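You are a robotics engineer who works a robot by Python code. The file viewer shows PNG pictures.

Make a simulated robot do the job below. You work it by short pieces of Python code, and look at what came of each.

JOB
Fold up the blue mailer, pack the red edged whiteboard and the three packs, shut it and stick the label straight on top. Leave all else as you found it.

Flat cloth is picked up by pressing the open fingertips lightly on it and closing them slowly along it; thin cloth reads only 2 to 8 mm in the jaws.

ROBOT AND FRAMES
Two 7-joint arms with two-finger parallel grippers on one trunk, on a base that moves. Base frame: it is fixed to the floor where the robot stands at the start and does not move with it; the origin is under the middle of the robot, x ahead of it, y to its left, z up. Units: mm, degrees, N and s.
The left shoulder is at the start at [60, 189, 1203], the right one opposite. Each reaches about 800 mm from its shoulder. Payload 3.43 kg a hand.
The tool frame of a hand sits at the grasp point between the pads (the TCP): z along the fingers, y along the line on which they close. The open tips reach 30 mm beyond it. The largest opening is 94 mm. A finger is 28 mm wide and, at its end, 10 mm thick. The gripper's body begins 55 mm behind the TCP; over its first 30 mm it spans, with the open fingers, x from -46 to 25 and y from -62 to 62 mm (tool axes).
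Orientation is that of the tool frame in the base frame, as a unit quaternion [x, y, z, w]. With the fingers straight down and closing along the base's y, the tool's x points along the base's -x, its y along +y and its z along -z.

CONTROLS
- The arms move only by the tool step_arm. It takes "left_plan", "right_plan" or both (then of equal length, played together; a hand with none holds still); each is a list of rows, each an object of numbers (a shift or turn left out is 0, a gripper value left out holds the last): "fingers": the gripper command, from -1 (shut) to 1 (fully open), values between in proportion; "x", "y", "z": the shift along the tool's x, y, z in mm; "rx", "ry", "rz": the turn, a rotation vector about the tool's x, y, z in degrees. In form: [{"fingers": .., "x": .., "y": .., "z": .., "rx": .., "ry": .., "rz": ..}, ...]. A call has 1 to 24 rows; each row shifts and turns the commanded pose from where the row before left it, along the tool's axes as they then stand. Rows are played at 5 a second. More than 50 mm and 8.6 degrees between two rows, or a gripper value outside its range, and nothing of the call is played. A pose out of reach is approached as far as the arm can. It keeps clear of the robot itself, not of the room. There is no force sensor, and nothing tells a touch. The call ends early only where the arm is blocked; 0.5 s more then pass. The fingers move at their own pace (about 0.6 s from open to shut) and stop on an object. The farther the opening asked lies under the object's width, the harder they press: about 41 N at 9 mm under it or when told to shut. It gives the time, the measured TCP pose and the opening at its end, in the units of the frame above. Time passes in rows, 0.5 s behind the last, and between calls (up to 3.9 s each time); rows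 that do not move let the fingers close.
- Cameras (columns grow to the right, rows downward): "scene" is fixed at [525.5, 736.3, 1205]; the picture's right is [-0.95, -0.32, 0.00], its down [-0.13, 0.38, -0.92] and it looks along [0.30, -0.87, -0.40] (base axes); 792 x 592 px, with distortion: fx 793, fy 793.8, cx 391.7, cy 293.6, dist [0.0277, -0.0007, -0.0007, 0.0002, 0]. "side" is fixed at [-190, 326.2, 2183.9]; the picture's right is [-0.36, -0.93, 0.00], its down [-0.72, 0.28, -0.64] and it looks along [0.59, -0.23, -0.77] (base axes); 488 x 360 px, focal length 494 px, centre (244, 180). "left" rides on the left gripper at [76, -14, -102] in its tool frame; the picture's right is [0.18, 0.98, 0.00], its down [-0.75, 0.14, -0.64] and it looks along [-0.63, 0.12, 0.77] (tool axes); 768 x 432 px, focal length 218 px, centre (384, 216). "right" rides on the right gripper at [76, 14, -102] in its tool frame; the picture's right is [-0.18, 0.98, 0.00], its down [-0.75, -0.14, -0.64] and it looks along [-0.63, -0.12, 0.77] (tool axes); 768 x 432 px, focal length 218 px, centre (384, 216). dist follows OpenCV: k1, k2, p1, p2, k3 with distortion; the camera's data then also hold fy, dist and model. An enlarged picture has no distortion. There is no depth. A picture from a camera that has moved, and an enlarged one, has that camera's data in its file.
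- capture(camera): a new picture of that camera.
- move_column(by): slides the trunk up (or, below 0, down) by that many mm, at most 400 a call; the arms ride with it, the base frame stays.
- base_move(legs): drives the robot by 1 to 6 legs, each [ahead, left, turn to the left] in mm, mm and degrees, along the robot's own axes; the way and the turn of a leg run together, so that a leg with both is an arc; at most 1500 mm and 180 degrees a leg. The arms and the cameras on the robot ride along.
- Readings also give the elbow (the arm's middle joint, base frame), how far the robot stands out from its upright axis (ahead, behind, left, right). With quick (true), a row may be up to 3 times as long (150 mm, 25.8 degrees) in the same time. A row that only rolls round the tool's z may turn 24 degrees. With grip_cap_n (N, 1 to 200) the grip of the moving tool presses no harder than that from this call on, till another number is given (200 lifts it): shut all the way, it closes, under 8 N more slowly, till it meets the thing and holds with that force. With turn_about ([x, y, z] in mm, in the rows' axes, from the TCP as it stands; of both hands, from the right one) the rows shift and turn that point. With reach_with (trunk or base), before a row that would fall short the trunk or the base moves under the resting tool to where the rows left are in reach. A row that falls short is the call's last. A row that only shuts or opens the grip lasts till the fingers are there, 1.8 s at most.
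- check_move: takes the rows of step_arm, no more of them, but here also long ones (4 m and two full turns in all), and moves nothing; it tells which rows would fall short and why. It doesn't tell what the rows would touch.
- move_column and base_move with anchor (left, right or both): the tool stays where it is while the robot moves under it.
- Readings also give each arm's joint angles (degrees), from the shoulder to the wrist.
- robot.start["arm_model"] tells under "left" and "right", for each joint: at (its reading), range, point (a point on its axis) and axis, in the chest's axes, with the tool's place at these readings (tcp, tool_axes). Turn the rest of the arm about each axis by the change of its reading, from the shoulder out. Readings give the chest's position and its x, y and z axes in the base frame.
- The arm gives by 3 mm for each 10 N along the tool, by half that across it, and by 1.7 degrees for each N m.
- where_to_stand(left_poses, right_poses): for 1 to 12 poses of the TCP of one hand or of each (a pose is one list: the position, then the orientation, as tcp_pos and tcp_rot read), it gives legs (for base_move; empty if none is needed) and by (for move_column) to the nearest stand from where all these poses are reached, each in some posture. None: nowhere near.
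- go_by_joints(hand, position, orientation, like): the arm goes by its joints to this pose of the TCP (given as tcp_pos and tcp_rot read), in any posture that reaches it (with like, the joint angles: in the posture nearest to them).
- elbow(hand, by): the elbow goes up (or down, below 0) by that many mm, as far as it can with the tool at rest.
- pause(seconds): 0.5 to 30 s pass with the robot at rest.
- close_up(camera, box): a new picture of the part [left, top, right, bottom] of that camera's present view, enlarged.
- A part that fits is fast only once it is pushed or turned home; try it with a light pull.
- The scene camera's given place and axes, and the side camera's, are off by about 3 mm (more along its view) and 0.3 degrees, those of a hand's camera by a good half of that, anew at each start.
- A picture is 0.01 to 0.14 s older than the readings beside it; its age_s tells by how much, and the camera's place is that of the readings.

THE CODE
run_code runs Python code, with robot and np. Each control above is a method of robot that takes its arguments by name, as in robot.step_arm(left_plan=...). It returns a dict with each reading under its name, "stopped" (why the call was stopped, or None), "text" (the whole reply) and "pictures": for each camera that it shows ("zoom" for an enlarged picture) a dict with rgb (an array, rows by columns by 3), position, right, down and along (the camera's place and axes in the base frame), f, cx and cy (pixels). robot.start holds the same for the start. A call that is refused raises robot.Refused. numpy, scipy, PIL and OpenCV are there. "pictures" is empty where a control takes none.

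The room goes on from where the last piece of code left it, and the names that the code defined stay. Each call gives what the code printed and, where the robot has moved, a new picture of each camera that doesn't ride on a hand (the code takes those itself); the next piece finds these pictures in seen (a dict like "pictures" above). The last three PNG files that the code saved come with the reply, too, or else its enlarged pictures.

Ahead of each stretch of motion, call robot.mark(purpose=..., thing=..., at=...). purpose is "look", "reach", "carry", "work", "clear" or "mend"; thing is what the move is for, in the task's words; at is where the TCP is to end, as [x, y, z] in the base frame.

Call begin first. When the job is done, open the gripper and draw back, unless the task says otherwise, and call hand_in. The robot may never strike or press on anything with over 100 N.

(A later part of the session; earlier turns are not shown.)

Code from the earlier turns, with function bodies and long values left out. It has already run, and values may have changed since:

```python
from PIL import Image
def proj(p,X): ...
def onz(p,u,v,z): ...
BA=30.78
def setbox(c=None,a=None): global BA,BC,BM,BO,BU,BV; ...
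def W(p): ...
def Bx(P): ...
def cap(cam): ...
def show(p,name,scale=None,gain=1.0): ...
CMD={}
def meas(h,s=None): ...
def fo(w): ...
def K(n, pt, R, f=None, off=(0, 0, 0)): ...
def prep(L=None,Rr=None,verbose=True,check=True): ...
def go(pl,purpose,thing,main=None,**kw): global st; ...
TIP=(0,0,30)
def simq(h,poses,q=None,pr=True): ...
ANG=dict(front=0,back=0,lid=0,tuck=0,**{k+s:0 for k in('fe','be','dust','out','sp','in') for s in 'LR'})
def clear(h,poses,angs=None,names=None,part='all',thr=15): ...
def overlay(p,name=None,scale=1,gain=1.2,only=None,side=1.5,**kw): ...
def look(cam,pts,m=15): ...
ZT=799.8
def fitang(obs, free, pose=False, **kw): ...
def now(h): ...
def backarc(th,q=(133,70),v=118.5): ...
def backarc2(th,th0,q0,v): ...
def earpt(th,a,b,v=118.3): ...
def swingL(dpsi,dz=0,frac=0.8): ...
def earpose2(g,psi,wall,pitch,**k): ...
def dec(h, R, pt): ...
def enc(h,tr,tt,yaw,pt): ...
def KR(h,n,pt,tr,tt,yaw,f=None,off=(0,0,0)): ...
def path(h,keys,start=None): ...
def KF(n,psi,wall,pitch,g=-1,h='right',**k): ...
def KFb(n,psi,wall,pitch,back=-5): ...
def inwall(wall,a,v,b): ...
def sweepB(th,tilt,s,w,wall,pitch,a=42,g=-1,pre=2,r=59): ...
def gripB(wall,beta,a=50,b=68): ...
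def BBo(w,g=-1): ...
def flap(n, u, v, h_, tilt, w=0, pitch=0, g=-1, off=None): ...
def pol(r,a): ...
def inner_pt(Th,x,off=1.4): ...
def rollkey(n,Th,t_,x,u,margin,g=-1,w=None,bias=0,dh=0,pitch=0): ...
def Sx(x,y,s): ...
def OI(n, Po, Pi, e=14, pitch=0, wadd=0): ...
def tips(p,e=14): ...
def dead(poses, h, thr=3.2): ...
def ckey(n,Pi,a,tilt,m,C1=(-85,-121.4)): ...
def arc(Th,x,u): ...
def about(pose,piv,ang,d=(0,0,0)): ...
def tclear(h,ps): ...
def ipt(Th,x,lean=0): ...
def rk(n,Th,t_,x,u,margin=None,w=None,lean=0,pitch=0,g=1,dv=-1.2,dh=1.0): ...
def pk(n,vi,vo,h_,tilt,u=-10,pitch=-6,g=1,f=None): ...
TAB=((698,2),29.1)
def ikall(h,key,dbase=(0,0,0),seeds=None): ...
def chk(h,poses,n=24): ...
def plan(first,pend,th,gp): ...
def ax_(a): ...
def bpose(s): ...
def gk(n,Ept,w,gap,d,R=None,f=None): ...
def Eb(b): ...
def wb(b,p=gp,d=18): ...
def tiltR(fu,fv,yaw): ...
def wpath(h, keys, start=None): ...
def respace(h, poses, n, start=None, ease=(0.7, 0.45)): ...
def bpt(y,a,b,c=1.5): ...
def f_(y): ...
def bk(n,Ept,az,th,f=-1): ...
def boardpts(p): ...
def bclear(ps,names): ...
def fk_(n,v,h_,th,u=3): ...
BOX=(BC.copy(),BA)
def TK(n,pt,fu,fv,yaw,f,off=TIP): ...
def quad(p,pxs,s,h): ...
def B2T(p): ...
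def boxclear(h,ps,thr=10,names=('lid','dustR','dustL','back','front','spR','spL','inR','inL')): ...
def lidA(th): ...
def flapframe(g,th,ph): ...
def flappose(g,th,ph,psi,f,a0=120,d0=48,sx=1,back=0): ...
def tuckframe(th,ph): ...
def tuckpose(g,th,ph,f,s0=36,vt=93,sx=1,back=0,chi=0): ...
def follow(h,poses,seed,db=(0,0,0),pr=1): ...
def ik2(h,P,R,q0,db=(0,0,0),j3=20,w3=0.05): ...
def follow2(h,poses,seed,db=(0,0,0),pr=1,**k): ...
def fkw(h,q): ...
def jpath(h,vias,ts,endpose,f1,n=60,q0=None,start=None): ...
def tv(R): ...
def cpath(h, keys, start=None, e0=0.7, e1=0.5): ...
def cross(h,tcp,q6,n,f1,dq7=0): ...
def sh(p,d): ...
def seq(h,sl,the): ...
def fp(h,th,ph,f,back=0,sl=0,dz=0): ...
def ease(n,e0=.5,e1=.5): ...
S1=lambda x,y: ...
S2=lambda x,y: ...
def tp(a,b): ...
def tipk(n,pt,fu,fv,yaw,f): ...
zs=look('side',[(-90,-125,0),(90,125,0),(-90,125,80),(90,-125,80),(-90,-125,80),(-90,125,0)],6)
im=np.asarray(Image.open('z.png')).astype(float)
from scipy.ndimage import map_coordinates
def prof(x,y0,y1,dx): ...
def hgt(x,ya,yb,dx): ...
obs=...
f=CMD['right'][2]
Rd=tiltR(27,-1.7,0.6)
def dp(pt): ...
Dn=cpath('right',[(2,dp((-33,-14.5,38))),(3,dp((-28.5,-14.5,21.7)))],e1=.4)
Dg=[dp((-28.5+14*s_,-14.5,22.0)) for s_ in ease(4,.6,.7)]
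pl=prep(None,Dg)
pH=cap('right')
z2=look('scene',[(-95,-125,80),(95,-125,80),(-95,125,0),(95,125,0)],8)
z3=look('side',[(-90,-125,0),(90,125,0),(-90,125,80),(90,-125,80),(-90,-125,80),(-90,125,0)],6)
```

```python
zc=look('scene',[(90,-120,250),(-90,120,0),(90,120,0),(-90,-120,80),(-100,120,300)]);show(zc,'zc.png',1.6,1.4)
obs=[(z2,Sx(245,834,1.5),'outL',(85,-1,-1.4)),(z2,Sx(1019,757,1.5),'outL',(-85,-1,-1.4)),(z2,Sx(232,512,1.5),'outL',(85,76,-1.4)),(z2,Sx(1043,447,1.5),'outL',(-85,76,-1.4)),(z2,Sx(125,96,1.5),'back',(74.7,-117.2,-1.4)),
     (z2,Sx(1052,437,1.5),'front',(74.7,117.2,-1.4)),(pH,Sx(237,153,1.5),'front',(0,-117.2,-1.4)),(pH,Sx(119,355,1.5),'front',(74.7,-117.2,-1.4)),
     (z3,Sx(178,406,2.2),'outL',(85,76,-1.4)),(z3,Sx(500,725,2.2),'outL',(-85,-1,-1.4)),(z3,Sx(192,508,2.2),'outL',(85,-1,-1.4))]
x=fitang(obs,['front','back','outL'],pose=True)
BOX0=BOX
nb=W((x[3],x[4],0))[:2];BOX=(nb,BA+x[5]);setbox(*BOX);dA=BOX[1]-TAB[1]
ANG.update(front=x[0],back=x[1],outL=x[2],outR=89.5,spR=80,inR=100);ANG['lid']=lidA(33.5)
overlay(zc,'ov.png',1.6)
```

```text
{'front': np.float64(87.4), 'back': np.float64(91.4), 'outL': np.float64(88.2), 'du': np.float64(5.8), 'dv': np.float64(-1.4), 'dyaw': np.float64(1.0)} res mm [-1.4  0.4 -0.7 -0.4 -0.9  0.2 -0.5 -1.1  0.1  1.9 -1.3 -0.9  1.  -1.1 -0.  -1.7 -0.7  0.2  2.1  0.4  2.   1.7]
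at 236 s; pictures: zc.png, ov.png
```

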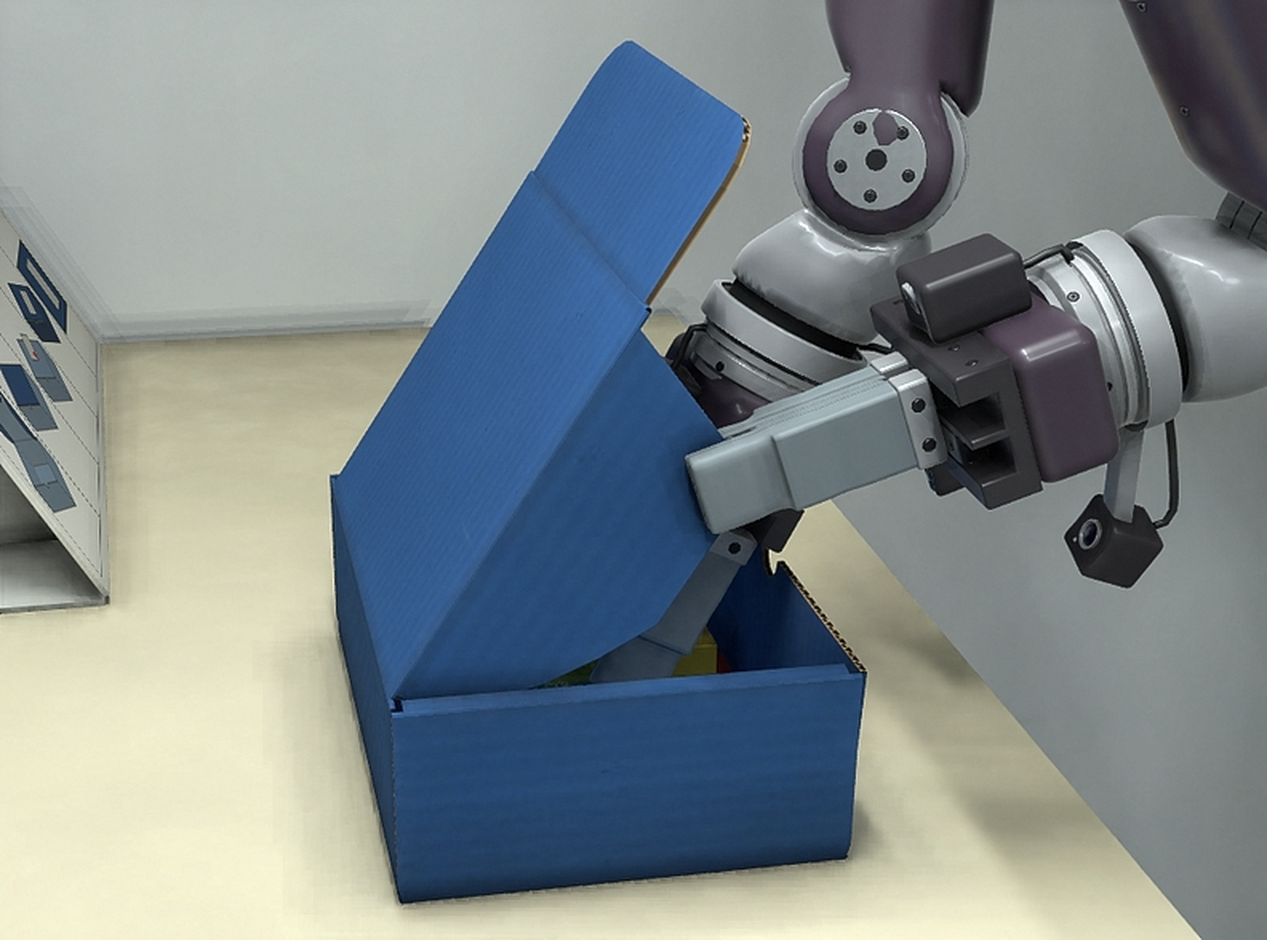

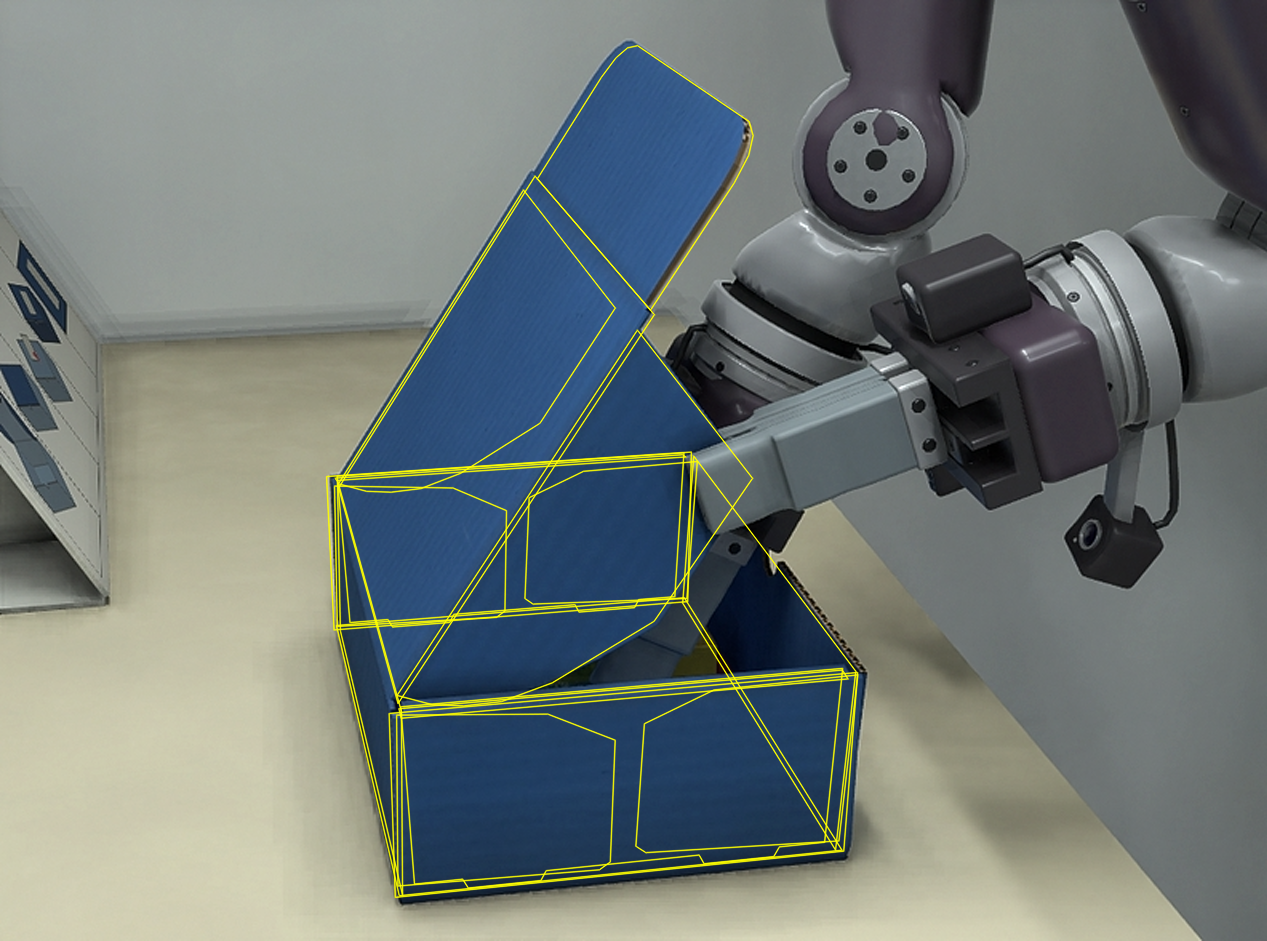

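```python
TH1=33.5
t0_=Bx(CMD['right'][0]+CMD['right'][1]@np.array(TIP));print(t0_.round(1),tv(CMD['right'][1]).round(1))
y0=tv(CMD['right'][1]);f=CMD['right'][2]
def kp(pt,fu,fv,yaw,f): return TK(1,pt,fu,fv,yaw,f)[1:]
more=[kp(t0_+[1.5,0,0],y0[0],y0[1]+1.0,y0[2]-.25,f),kp(t0_+[4.5,0,0],y0[0],y0[1]+1.2,y0[2]-.3,f)]
S0=39
preT=tuckpose(-1,TH1,0,fo(26),s0=S0,sx=-1,back=34);print(Bx(preT[0]).round(0),tv(preT[1]).round(1))
up=cpath('right',[(1,kp(t0_+[3.5,0,13],27,-.5,0,f)),(3,kp((-46,-18,84),30,1,2,f)),(4,kp((-74,-62,142),46,20,25,fo(40))),(5,kp((-72,-128,200),38,60,75,fo(26))),(5,preT)],more[-1],e0=.9)
up=[up[0]]+respace('right',up[1:],19,start=up[0],ease=(.9,.45))
up=dead([more[-1]]+up,'right')[1:]
for p in up: print(tips(p,0)[0].round(0),tips(p,0)[1].round(0),tv(p[1]).round(0))
pl=prep(None,more+up)
clear('right',up,None,['lid','tuck','dustL','dustR','front','spR','spL'],thr=18)
print(np.array(simq('right',more+up,pr=False))[::2].round(0))
```

```text
[-20.5 -12.7  22. ] [27.  -2.2 -0.4]
[ -30. -157.  245.] [  0.   90.  123.5]
[-17. -39.  35.] [-17.  14.  35.] [27. -1. -0.]
[-35. -42.  68.] [-36.  11.  68.] [29.  0.  1.]
[-52. -50.  97.] [-56.   3.  98.] [33.  3.  5.]
[-59. -57. 111.] [-67.  -9. 112.] [38.  7.  9.]
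[-62. -67. 123.] [-75. -21. 124.] [42. 12. 15.]
[-66. -74. 135.] [-80. -35. 135.] [45. 17. 21.]
[-65. -86. 147.] [-84. -48. 146.] [46. 22. 28.]
[-64. -95. 157.] [-84. -65. 156.] [45. 29. 35.]
[ -62. -106.  167.] [-86. -79. 164.] [45. 35. 43.]
[ -63. -115.  175.] [-85. -94. 172.] [44. 41. 50.]
[ -61. -125.  184.] [ -85. -106.  180.] [42. 47. 58.]
[ -62. -130.  192.] [ -84. -116.  187.] [40. 53. 65.]
[ -61. -134.  201.] [ -84. -122.  194.] [39. 58. 73.]
[ -58. -133.  210.] [ -82. -123.  202.] [35. 64. 81.]
[ -53. -131.  219.] [ -77. -124.  209.] [30. 70. 89.]
[ -46. -130.  227.] [ -70. -124.  215.] [24. 75. 98.]
[ -37. -128.  235.] [ -61. -125.  222.] [ 16.  80. 106.]
[ -28. -127.  243.] [ -52. -126.  229.] [  9.  85. 114.]
[ -22. -127.  249.] [ -45. -127.  234.] [  3.  88. 120.]
[ -19. -127.  252.] [ -41. -127.  238.] [  0.  90. 123.]
rows 22 hand gap min 30 at 0
right max step 38.2 mm 7.4 deg lowest body h 85
every row is in reach
7 tip [-74. -80. 157.] {'dustR': 15.1}
8 tip [-74. -93. 165.] {'dustR': 15.7}
[[ -43.   76.   23.   70.   65.  -20.  -24.]
 [ -43.   73.   25.   72.   63.  -20.  -23.]
 [ -46.   52.   41.   83.   43.  -31.   -3.]
 [ -45.   45.   53.   90.   25.  -50.    5.]
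 [ -36.   41.   60.   94.    7.  -66.    0.]
 [ -18.   40.   63.   95.  -19.  -74.  -12.]
 [  -1.   41.   63.   93.  -44.  -75.  -23.]
 [   9.   44.   61.   88.  -64.  -75.  -28.]
 [  13.   48.   57.   81.  -80.  -77.  -28.]
 [  13.   55.   49.   71.  -94.  -82.  -22.]
 [  12.   64.   42.   60. -102.  -91.  -18.]]
at 236 s; pictures: scene, side
```

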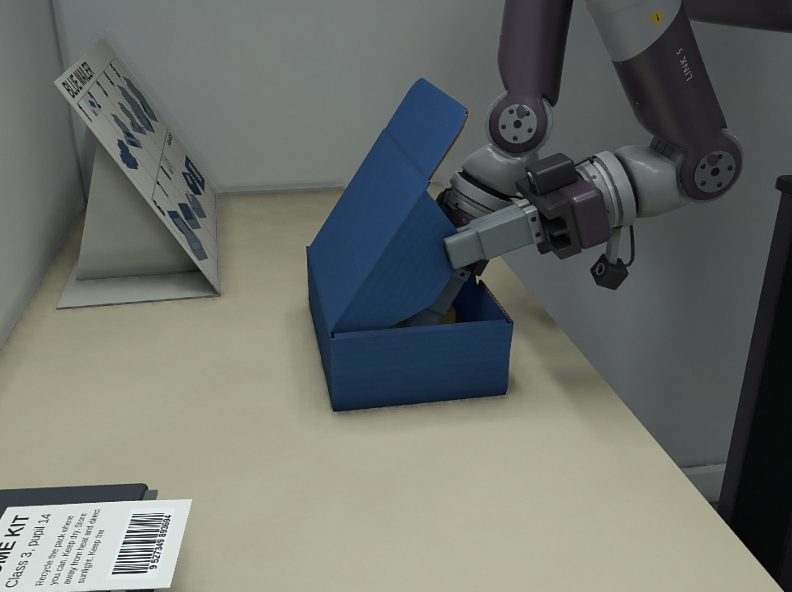

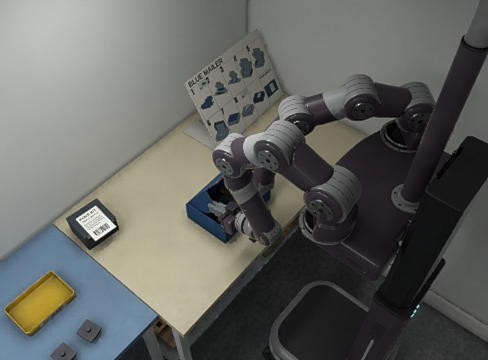

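```python
s=go(prep(None,more,verbose=False),'mend','packs that slid against the front wall')
z2=look('scene',[(-95,-125,80),(95,-125,80),(-95,125,0),(95,125,0)],8);show(z2,'z2.png',1.5,1.7)
z3=look('side',[(-90,-125,0),(90,125,0),(-90,125,80),(90,-125,80),(-90,-125,80),(-90,125,0)],6);show(z3,'z3.png',2.2,2.2)
```

```text
left box [-53.1 115.  159.3] meas-cmd [-2.   1.1  3.1] [ 0.1 -0.4 -0.2] grip 1.8 q [   7.   64.   54.   93.   -8. -102.   -5.]
right box [-30.6 -10.4  53.2] meas-cmd [-1.   1.8  4.5] [-0.2 -0.1  0.3] grip 52.6 q [-44.  75.  23.  71.  65. -20. -25.]
at 236 s; pictures: scene, side, z2.png, z3.png
```

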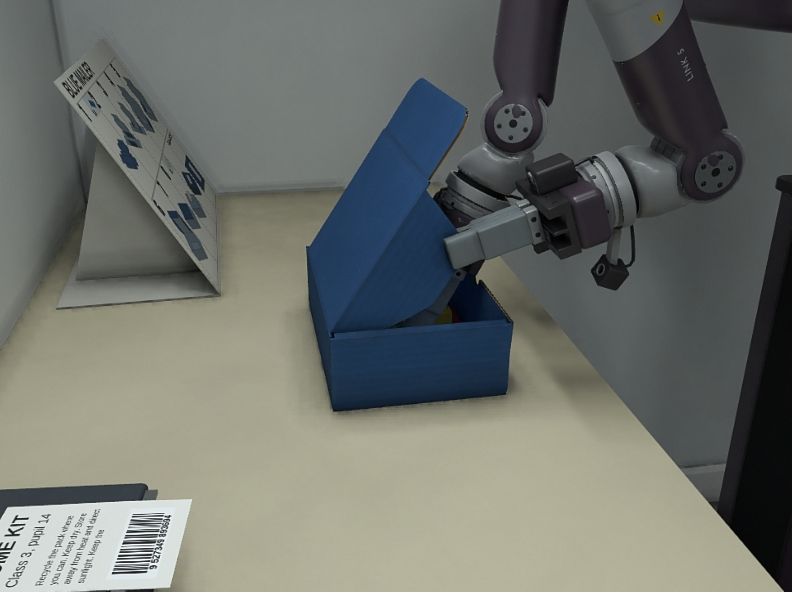

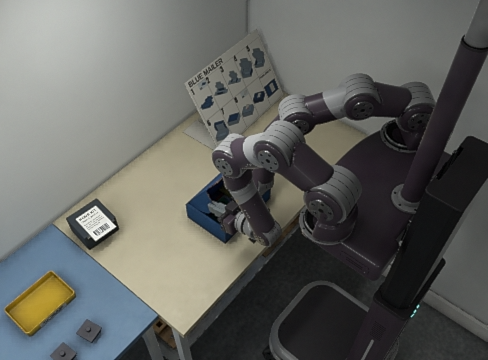

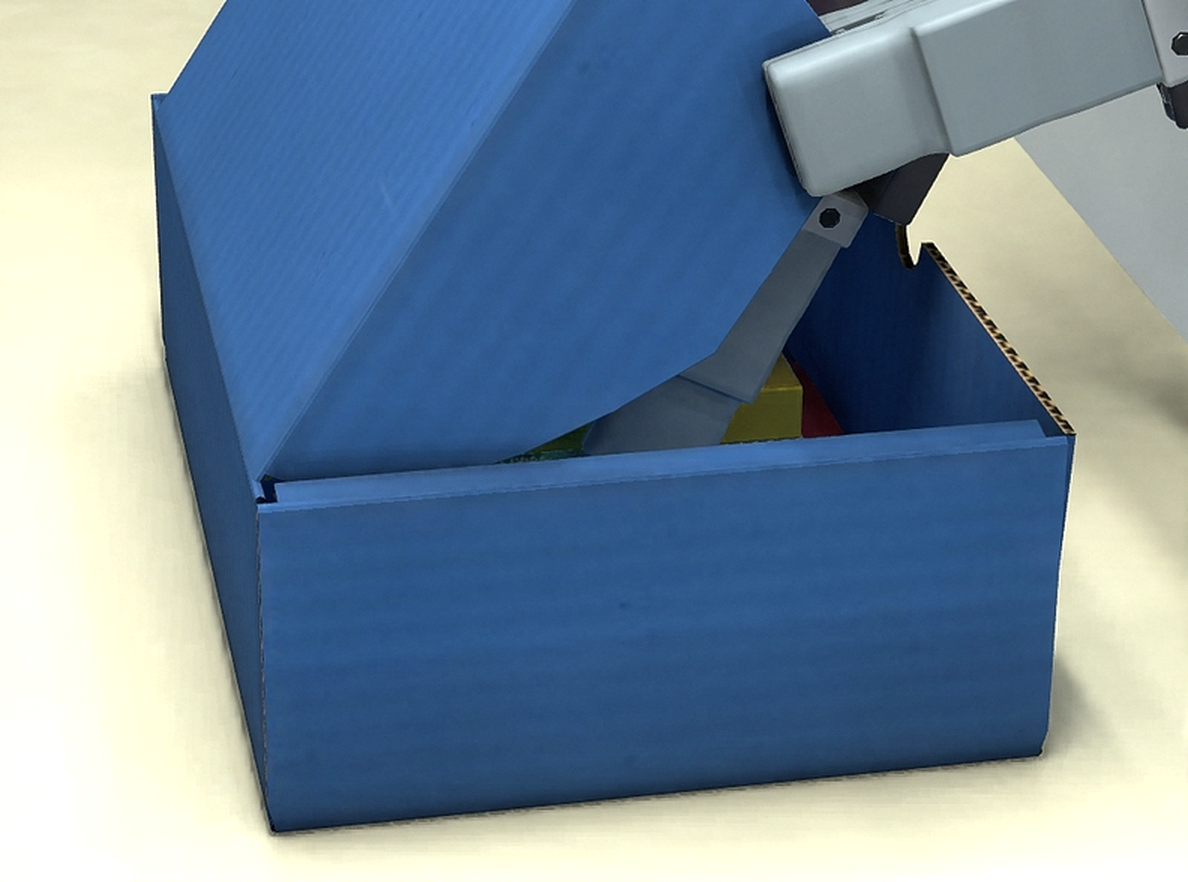

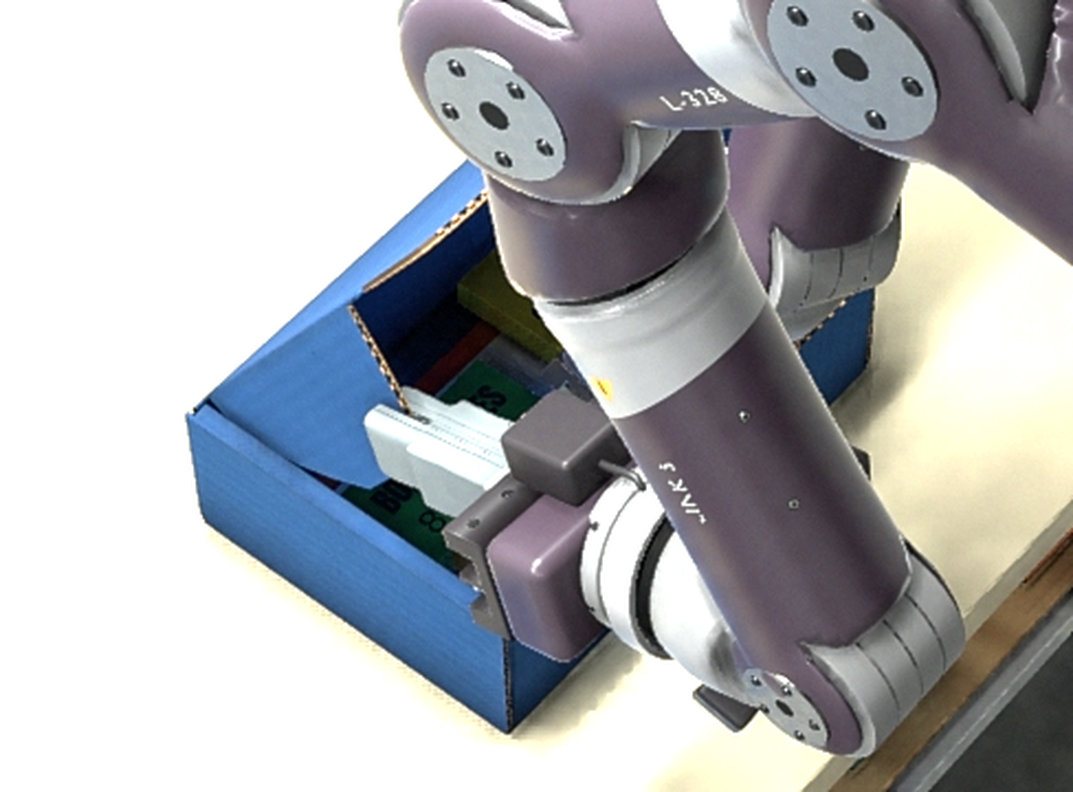

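```python
s=go(prep(None,up,verbose=False),'reach','mailer tuck flap')
pT=cap('right');overlay(pT,'ovr.png',1.5,gain=1.3)
z3=look('side',[(-90,-125,0),(90,125,0),(-90,125,80),(90,-125,80),(-90,-125,80),(-90,125,0)],6);show(z3,'z3.png',2.2,2.2)
zc=look('scene',[(90,-120,250),(-90,120,0),(90,120,0),(-90,-120,80),(-100,120,300)]);overlay(zc,'ov.png',1.6)
```

```text
left box [-53.2 114.7 159.4] meas-cmd [-2.   0.8  3.2] [ 0.1 -0.3  0.3] grip 1.8 q [   7.   64.   54.   93.   -7. -102.   -5.]
right box [ -28.8 -156.9  246.6] meas-cmd [1.2 0.1 1.6] [-0.1  0.1  0.2] grip 26.4 q [  12.   65.   41.   56. -103.  -94.  -17.]
at 241 s; pictures: scene, side, ovr.png, z3.png, ov.png
```

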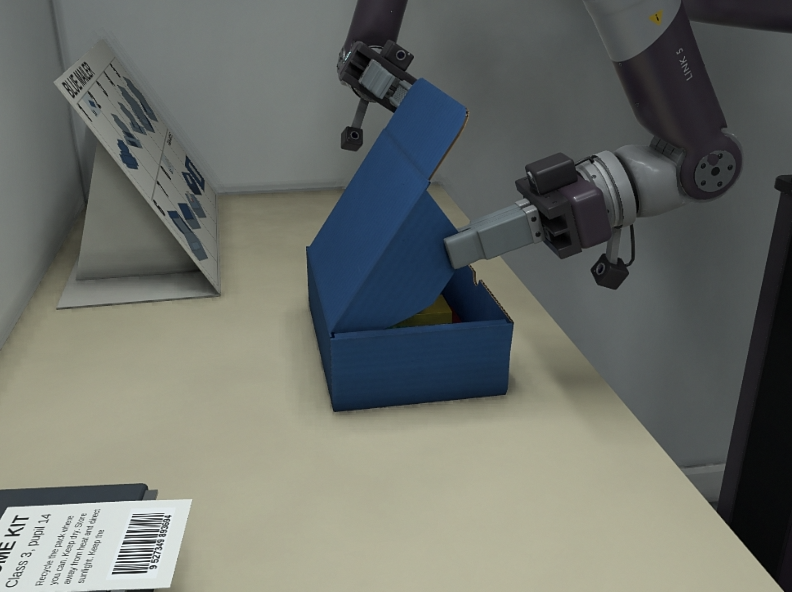

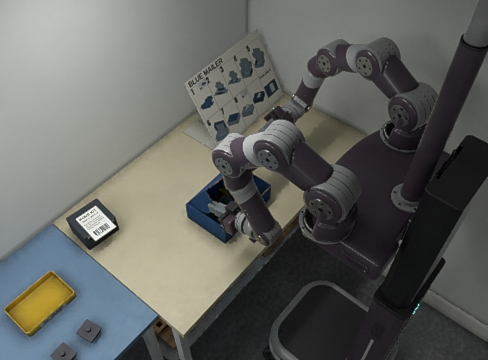

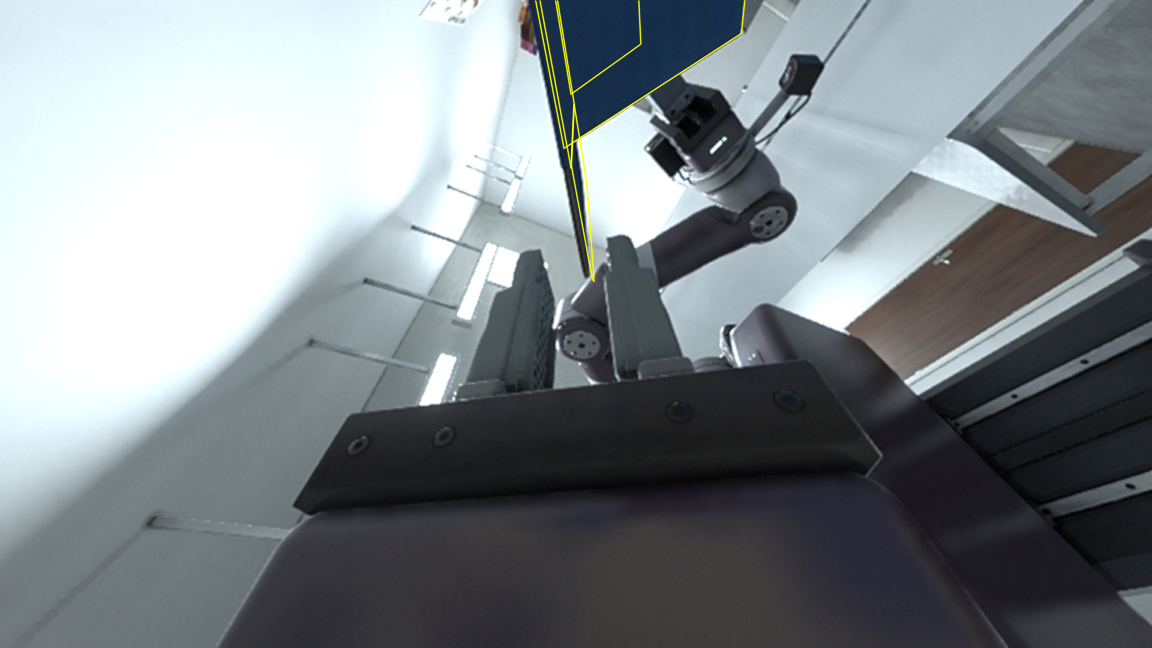

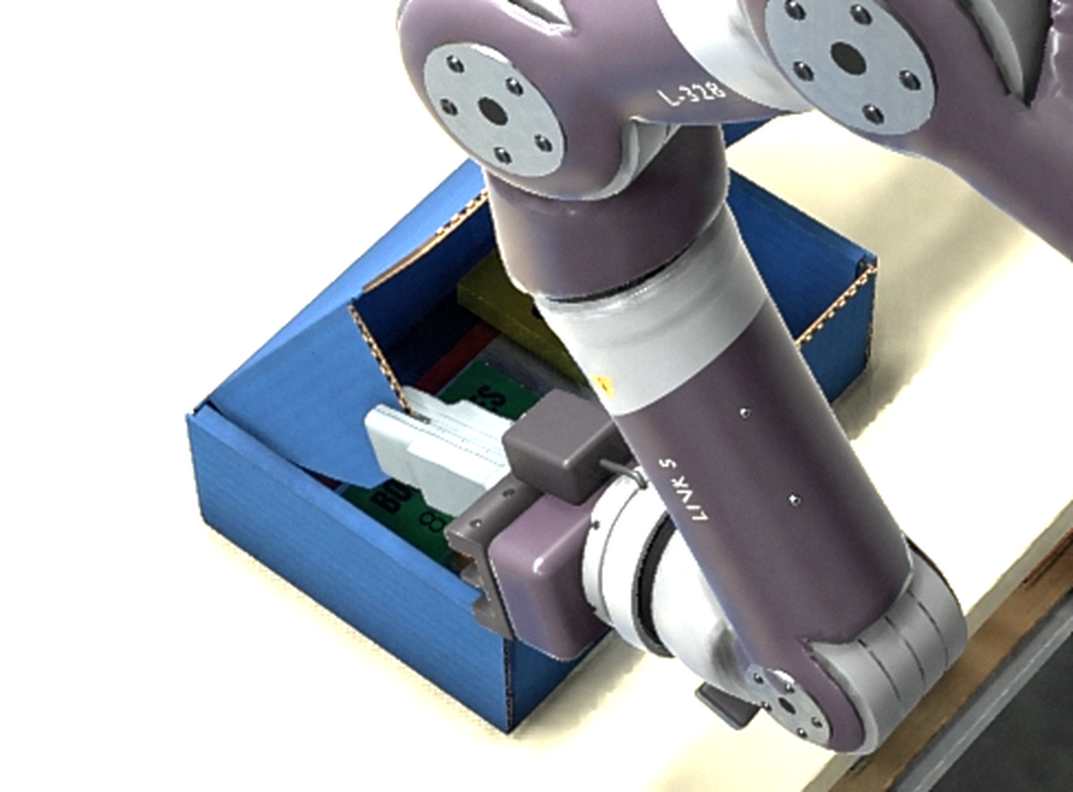

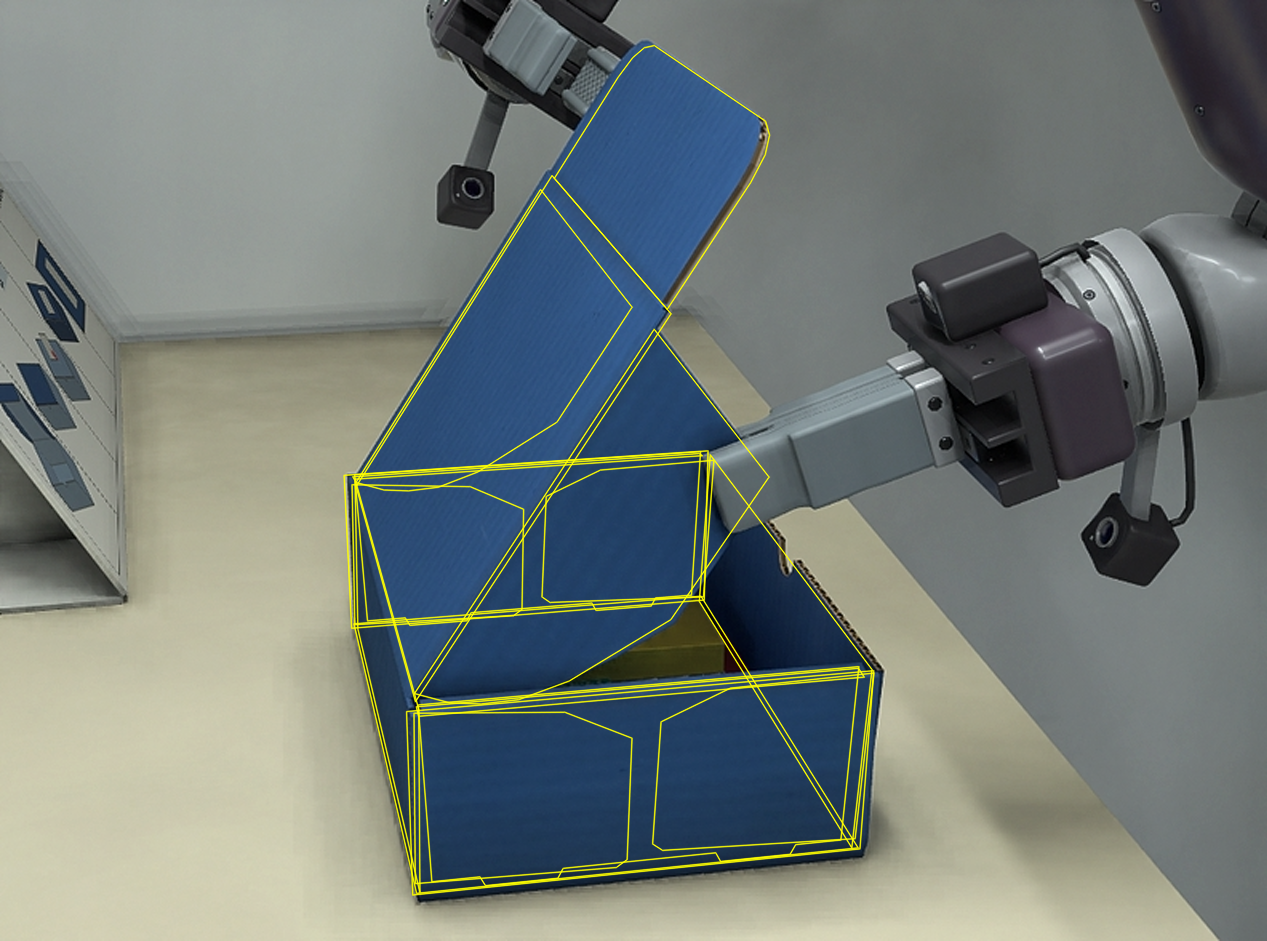

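```python
OFFR=np.array([0.8,0.1,1.0])
def tk(th,ph,f,back=0,d=(0,0,0),s0=None): return sh(tuckpose(-1,th,ph,f,s0=s0 or S0,sx=-1,back=back),np.array(d,float)-OFFR)
TH1=33.3
a=[tk(TH1,0,fo(18),back=20),tk(TH1,0,fo(18),back=6),tk(TH1,0,fo(18),back=-0.5),tk(TH1,0,-1,back=-0.5)]
s=go(prep(None,a),'reach','mailer tuck flap')
pT=cap('right');overlay(pT,'ovr.png',1.5,gain=1.3)
zc=look('scene',[(90,-120,250),(-90,120,0),(90,120,0),(-90,-120,80),(-100,120,300)]);overlay(zc,'ov.png',1.6)
# left: from flap to the wall's top
P,R,_=CMD['left'];zl=R[:,2]
l1=[(P,R,fo(20)),(P-14*zl+BM@[0,1,1.],R,fo(20)),(P-28*zl+BM@[0,3,3.],R,fo(20))]
print(tv(R).round(1),tips(l1[-1],0))
hov=kp((35,130,88),0,-23,-90,-1)
l2=cpath('left',[(4,kp((-48,146,152),56,-14,-20,fo(14))),(5,kp((-10,152,122),28,-26,-56,fo(0))),(5,hov)],l1[-1],e0=.8)
l2=dead([l1[-1]]+respace('left',l2,16,start=l1[-1]),'left')[1:]
for p in l2[::2]: print(tips(p,0)[0].round(0),tv(p[1]).round(0),tips(p,0)[2])
plL=prep(l1+l2,None)
clear('left',l1+l2,None,['lid','tuck','dustL','front','spL'],thr=12)
print(np.array(simq('left',l1+l2,pr=False))[::2].round(0))
```

```text
rows 4 hand gap min 178 at 2
right max step 14.0 mm 0.2 deg lowest body h 138
every row is in reach
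left box [-53.4 114.5 159.3] meas-cmd [-2.2  0.7  3.1] [ 0.2 -0.3  0.1] grip 1.8 q [   7.   64.   54.   93.   -7. -102.   -5.]
right box [ -28.9 -122.   245.1] meas-cmd [1.3 0.6 0.7] [-0.1 -0.2  0.3] grip 1.5 q [  7.  65.  42.  58. -98. -92. -18.]
[70.9 -2.9 -3.5] (array([-49.8, 106.8, 158.4]), array([-48.8, 126.8, 158.8]), 20.0)
[-50. 115. 156.] [67. -6. -7.] 20.0
[-50. 137. 152.] [ 57. -13. -18.] 16.6
[-44. 144. 145.] [ 48. -19. -30.] 12.0
[-28. 149. 134.] [ 38. -24. -43.] 6.0
[-12. 152. 123.] [ 29. -26. -55.] 1.1
[  2. 148. 112.] [ 20. -26. -66.] 1.1
[ 18. 140. 100.] [ 10. -24. -78.] 1.1
[ 31. 132.  90.] [  2. -23. -87.] 1.1
rows 19 hand gap min 182 at 0
left max step 15.0 mm 6.6 deg lowest body h 88
every row is in reach
0 tip [-23. 113. 146.] {'dustL': 6.6}
1 tip [-36. 114. 152.] {'dustL': 5.6}
2 tip [-49. 117. 159.] {'dustL': 6.3}
3 tip [-49. 125. 157.] {'dustL': 5.0}
4 tip [-49. 137. 155.] {'dustL': 8.3}
16 tip [ 26. 135.  94.] {'dustL': 8.9}
17 tip [ 32. 132.  90.] {'dustL': 6.3}
18 tip [ 35. 130.  88.] {'dustL': 4.9, 'spL': 11.2}
[[   7.   64.   54.   93.   -7. -101.   -5.]
 [  10.   62.   57.   96.  -10. -106.   -7.]
 [  24.   56.   53.  101.  -28.  -90.  -19.]
 [  31.   52.   48.  104.  -38.  -72.  -25.]
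 [  31.   51.   42.  102.  -47.  -57.  -24.]
 [  30.   53.   35.   98.  -59.  -45.  -19.]
 [  27.   57.   27.   94.  -74.  -35.  -11.]
 [  23.   64.   17.   91.  -96.  -29.    6.]
 [  18.   72.    6.   85. -125.  -30.   29.]
 [  16.   77.    2.   78. -140.  -36.   40.]]
at 243 s; pictures: scene, side, ovr.png, ov.png
```

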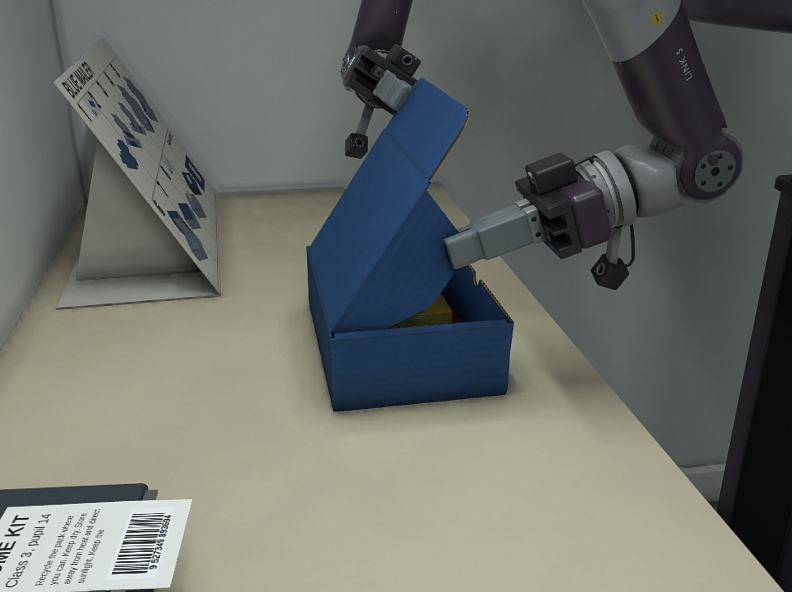

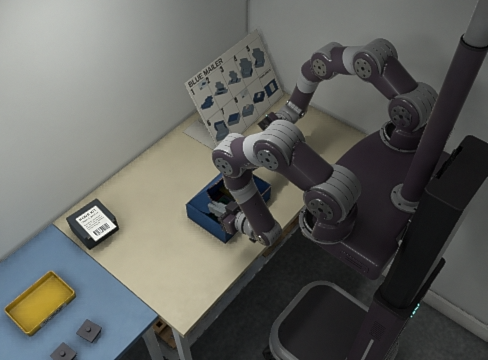

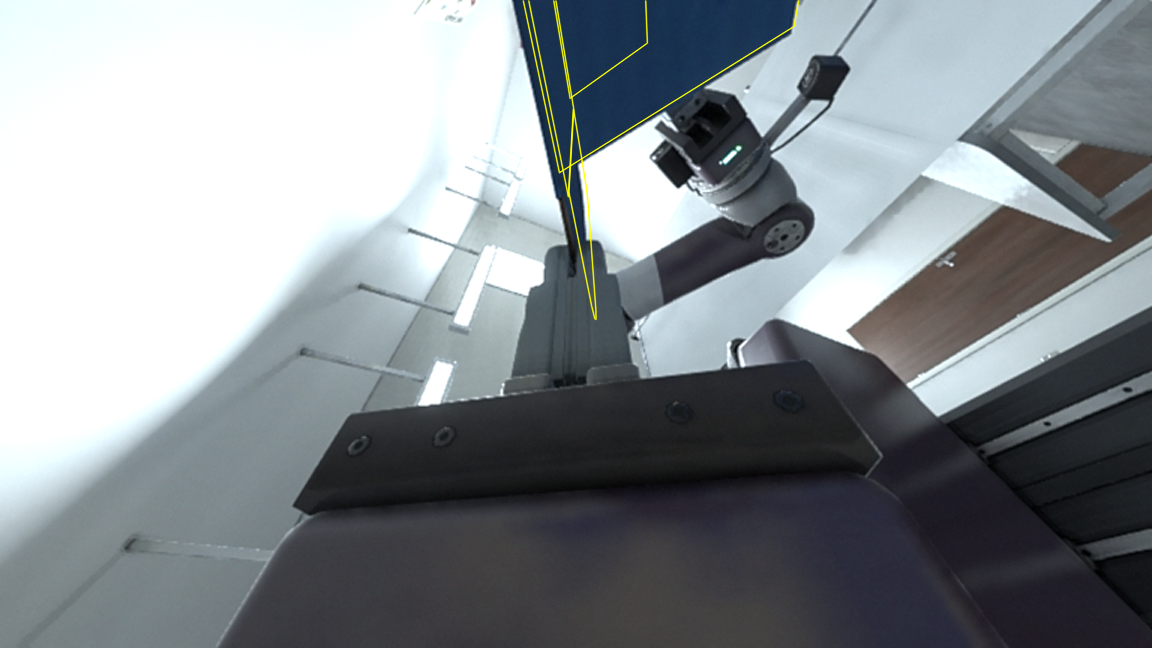

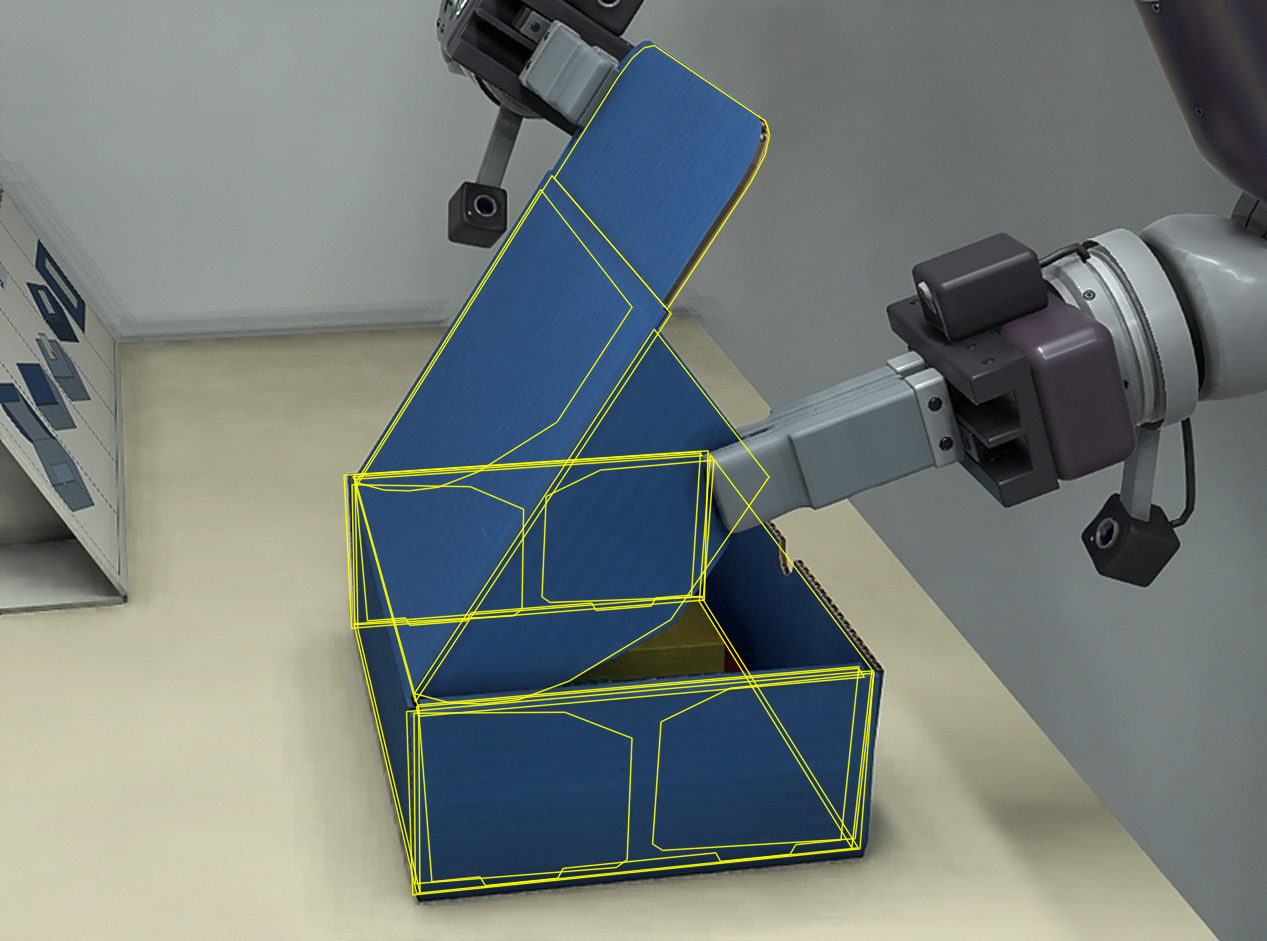

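```python
s=go({'left':plL['left'][:3]},'clear','mailer left dust flap')
if not s: s=go({'left':plL['left'][3:]},'reach','mailer left wall')
pL=cap('left');overlay(pL,'ovl.png',1.5,gain=1.3)
z3=look('side',[(-90,-125,0),(90,125,0),(-90,125,80),(90,-125,80),(-90,-125,80),(-90,125,0)],6);show(z3,'z3.png',2.2,2.2)
zc=look('scene',[(90,-120,250),(-90,120,0),(90,120,0),(-90,-120,80),(-100,120,300)]);overlay(zc,'ov.png',1.6)
```

```text
left box [-78.5 119.2 170.6] meas-cmd [-0.9  1.3  2.2] [-0.1 -0.2  0. ] grip 19.7 q [  10.   62.   58.   97.  -10. -106.   -7.]
right box [ -28.5 -122.   245.6] meas-cmd [1.6 0.6 1.2] [-0.  0. -0.] grip 1.5 q [  7.  64.  42.  58. -98. -92. -18.]
left box [ 34.6 142.9 117.5] meas-cmd [-0.4  1.2  1.9] [ 0.2  0.1 -0.4] grip 0.0 q [  16.   77.    2.   80. -140.  -36.   40.]
right box [ -28.7 -122.7  245.7] meas-cmd [ 1.5 -0.1  1.3] [-0.  0. -0.] grip 1.5 q [  7.  64.  42.  58. -98. -92. -18.]
at 248 s; pictures: scene, side, ovl.png, z3.png, ov.png
```

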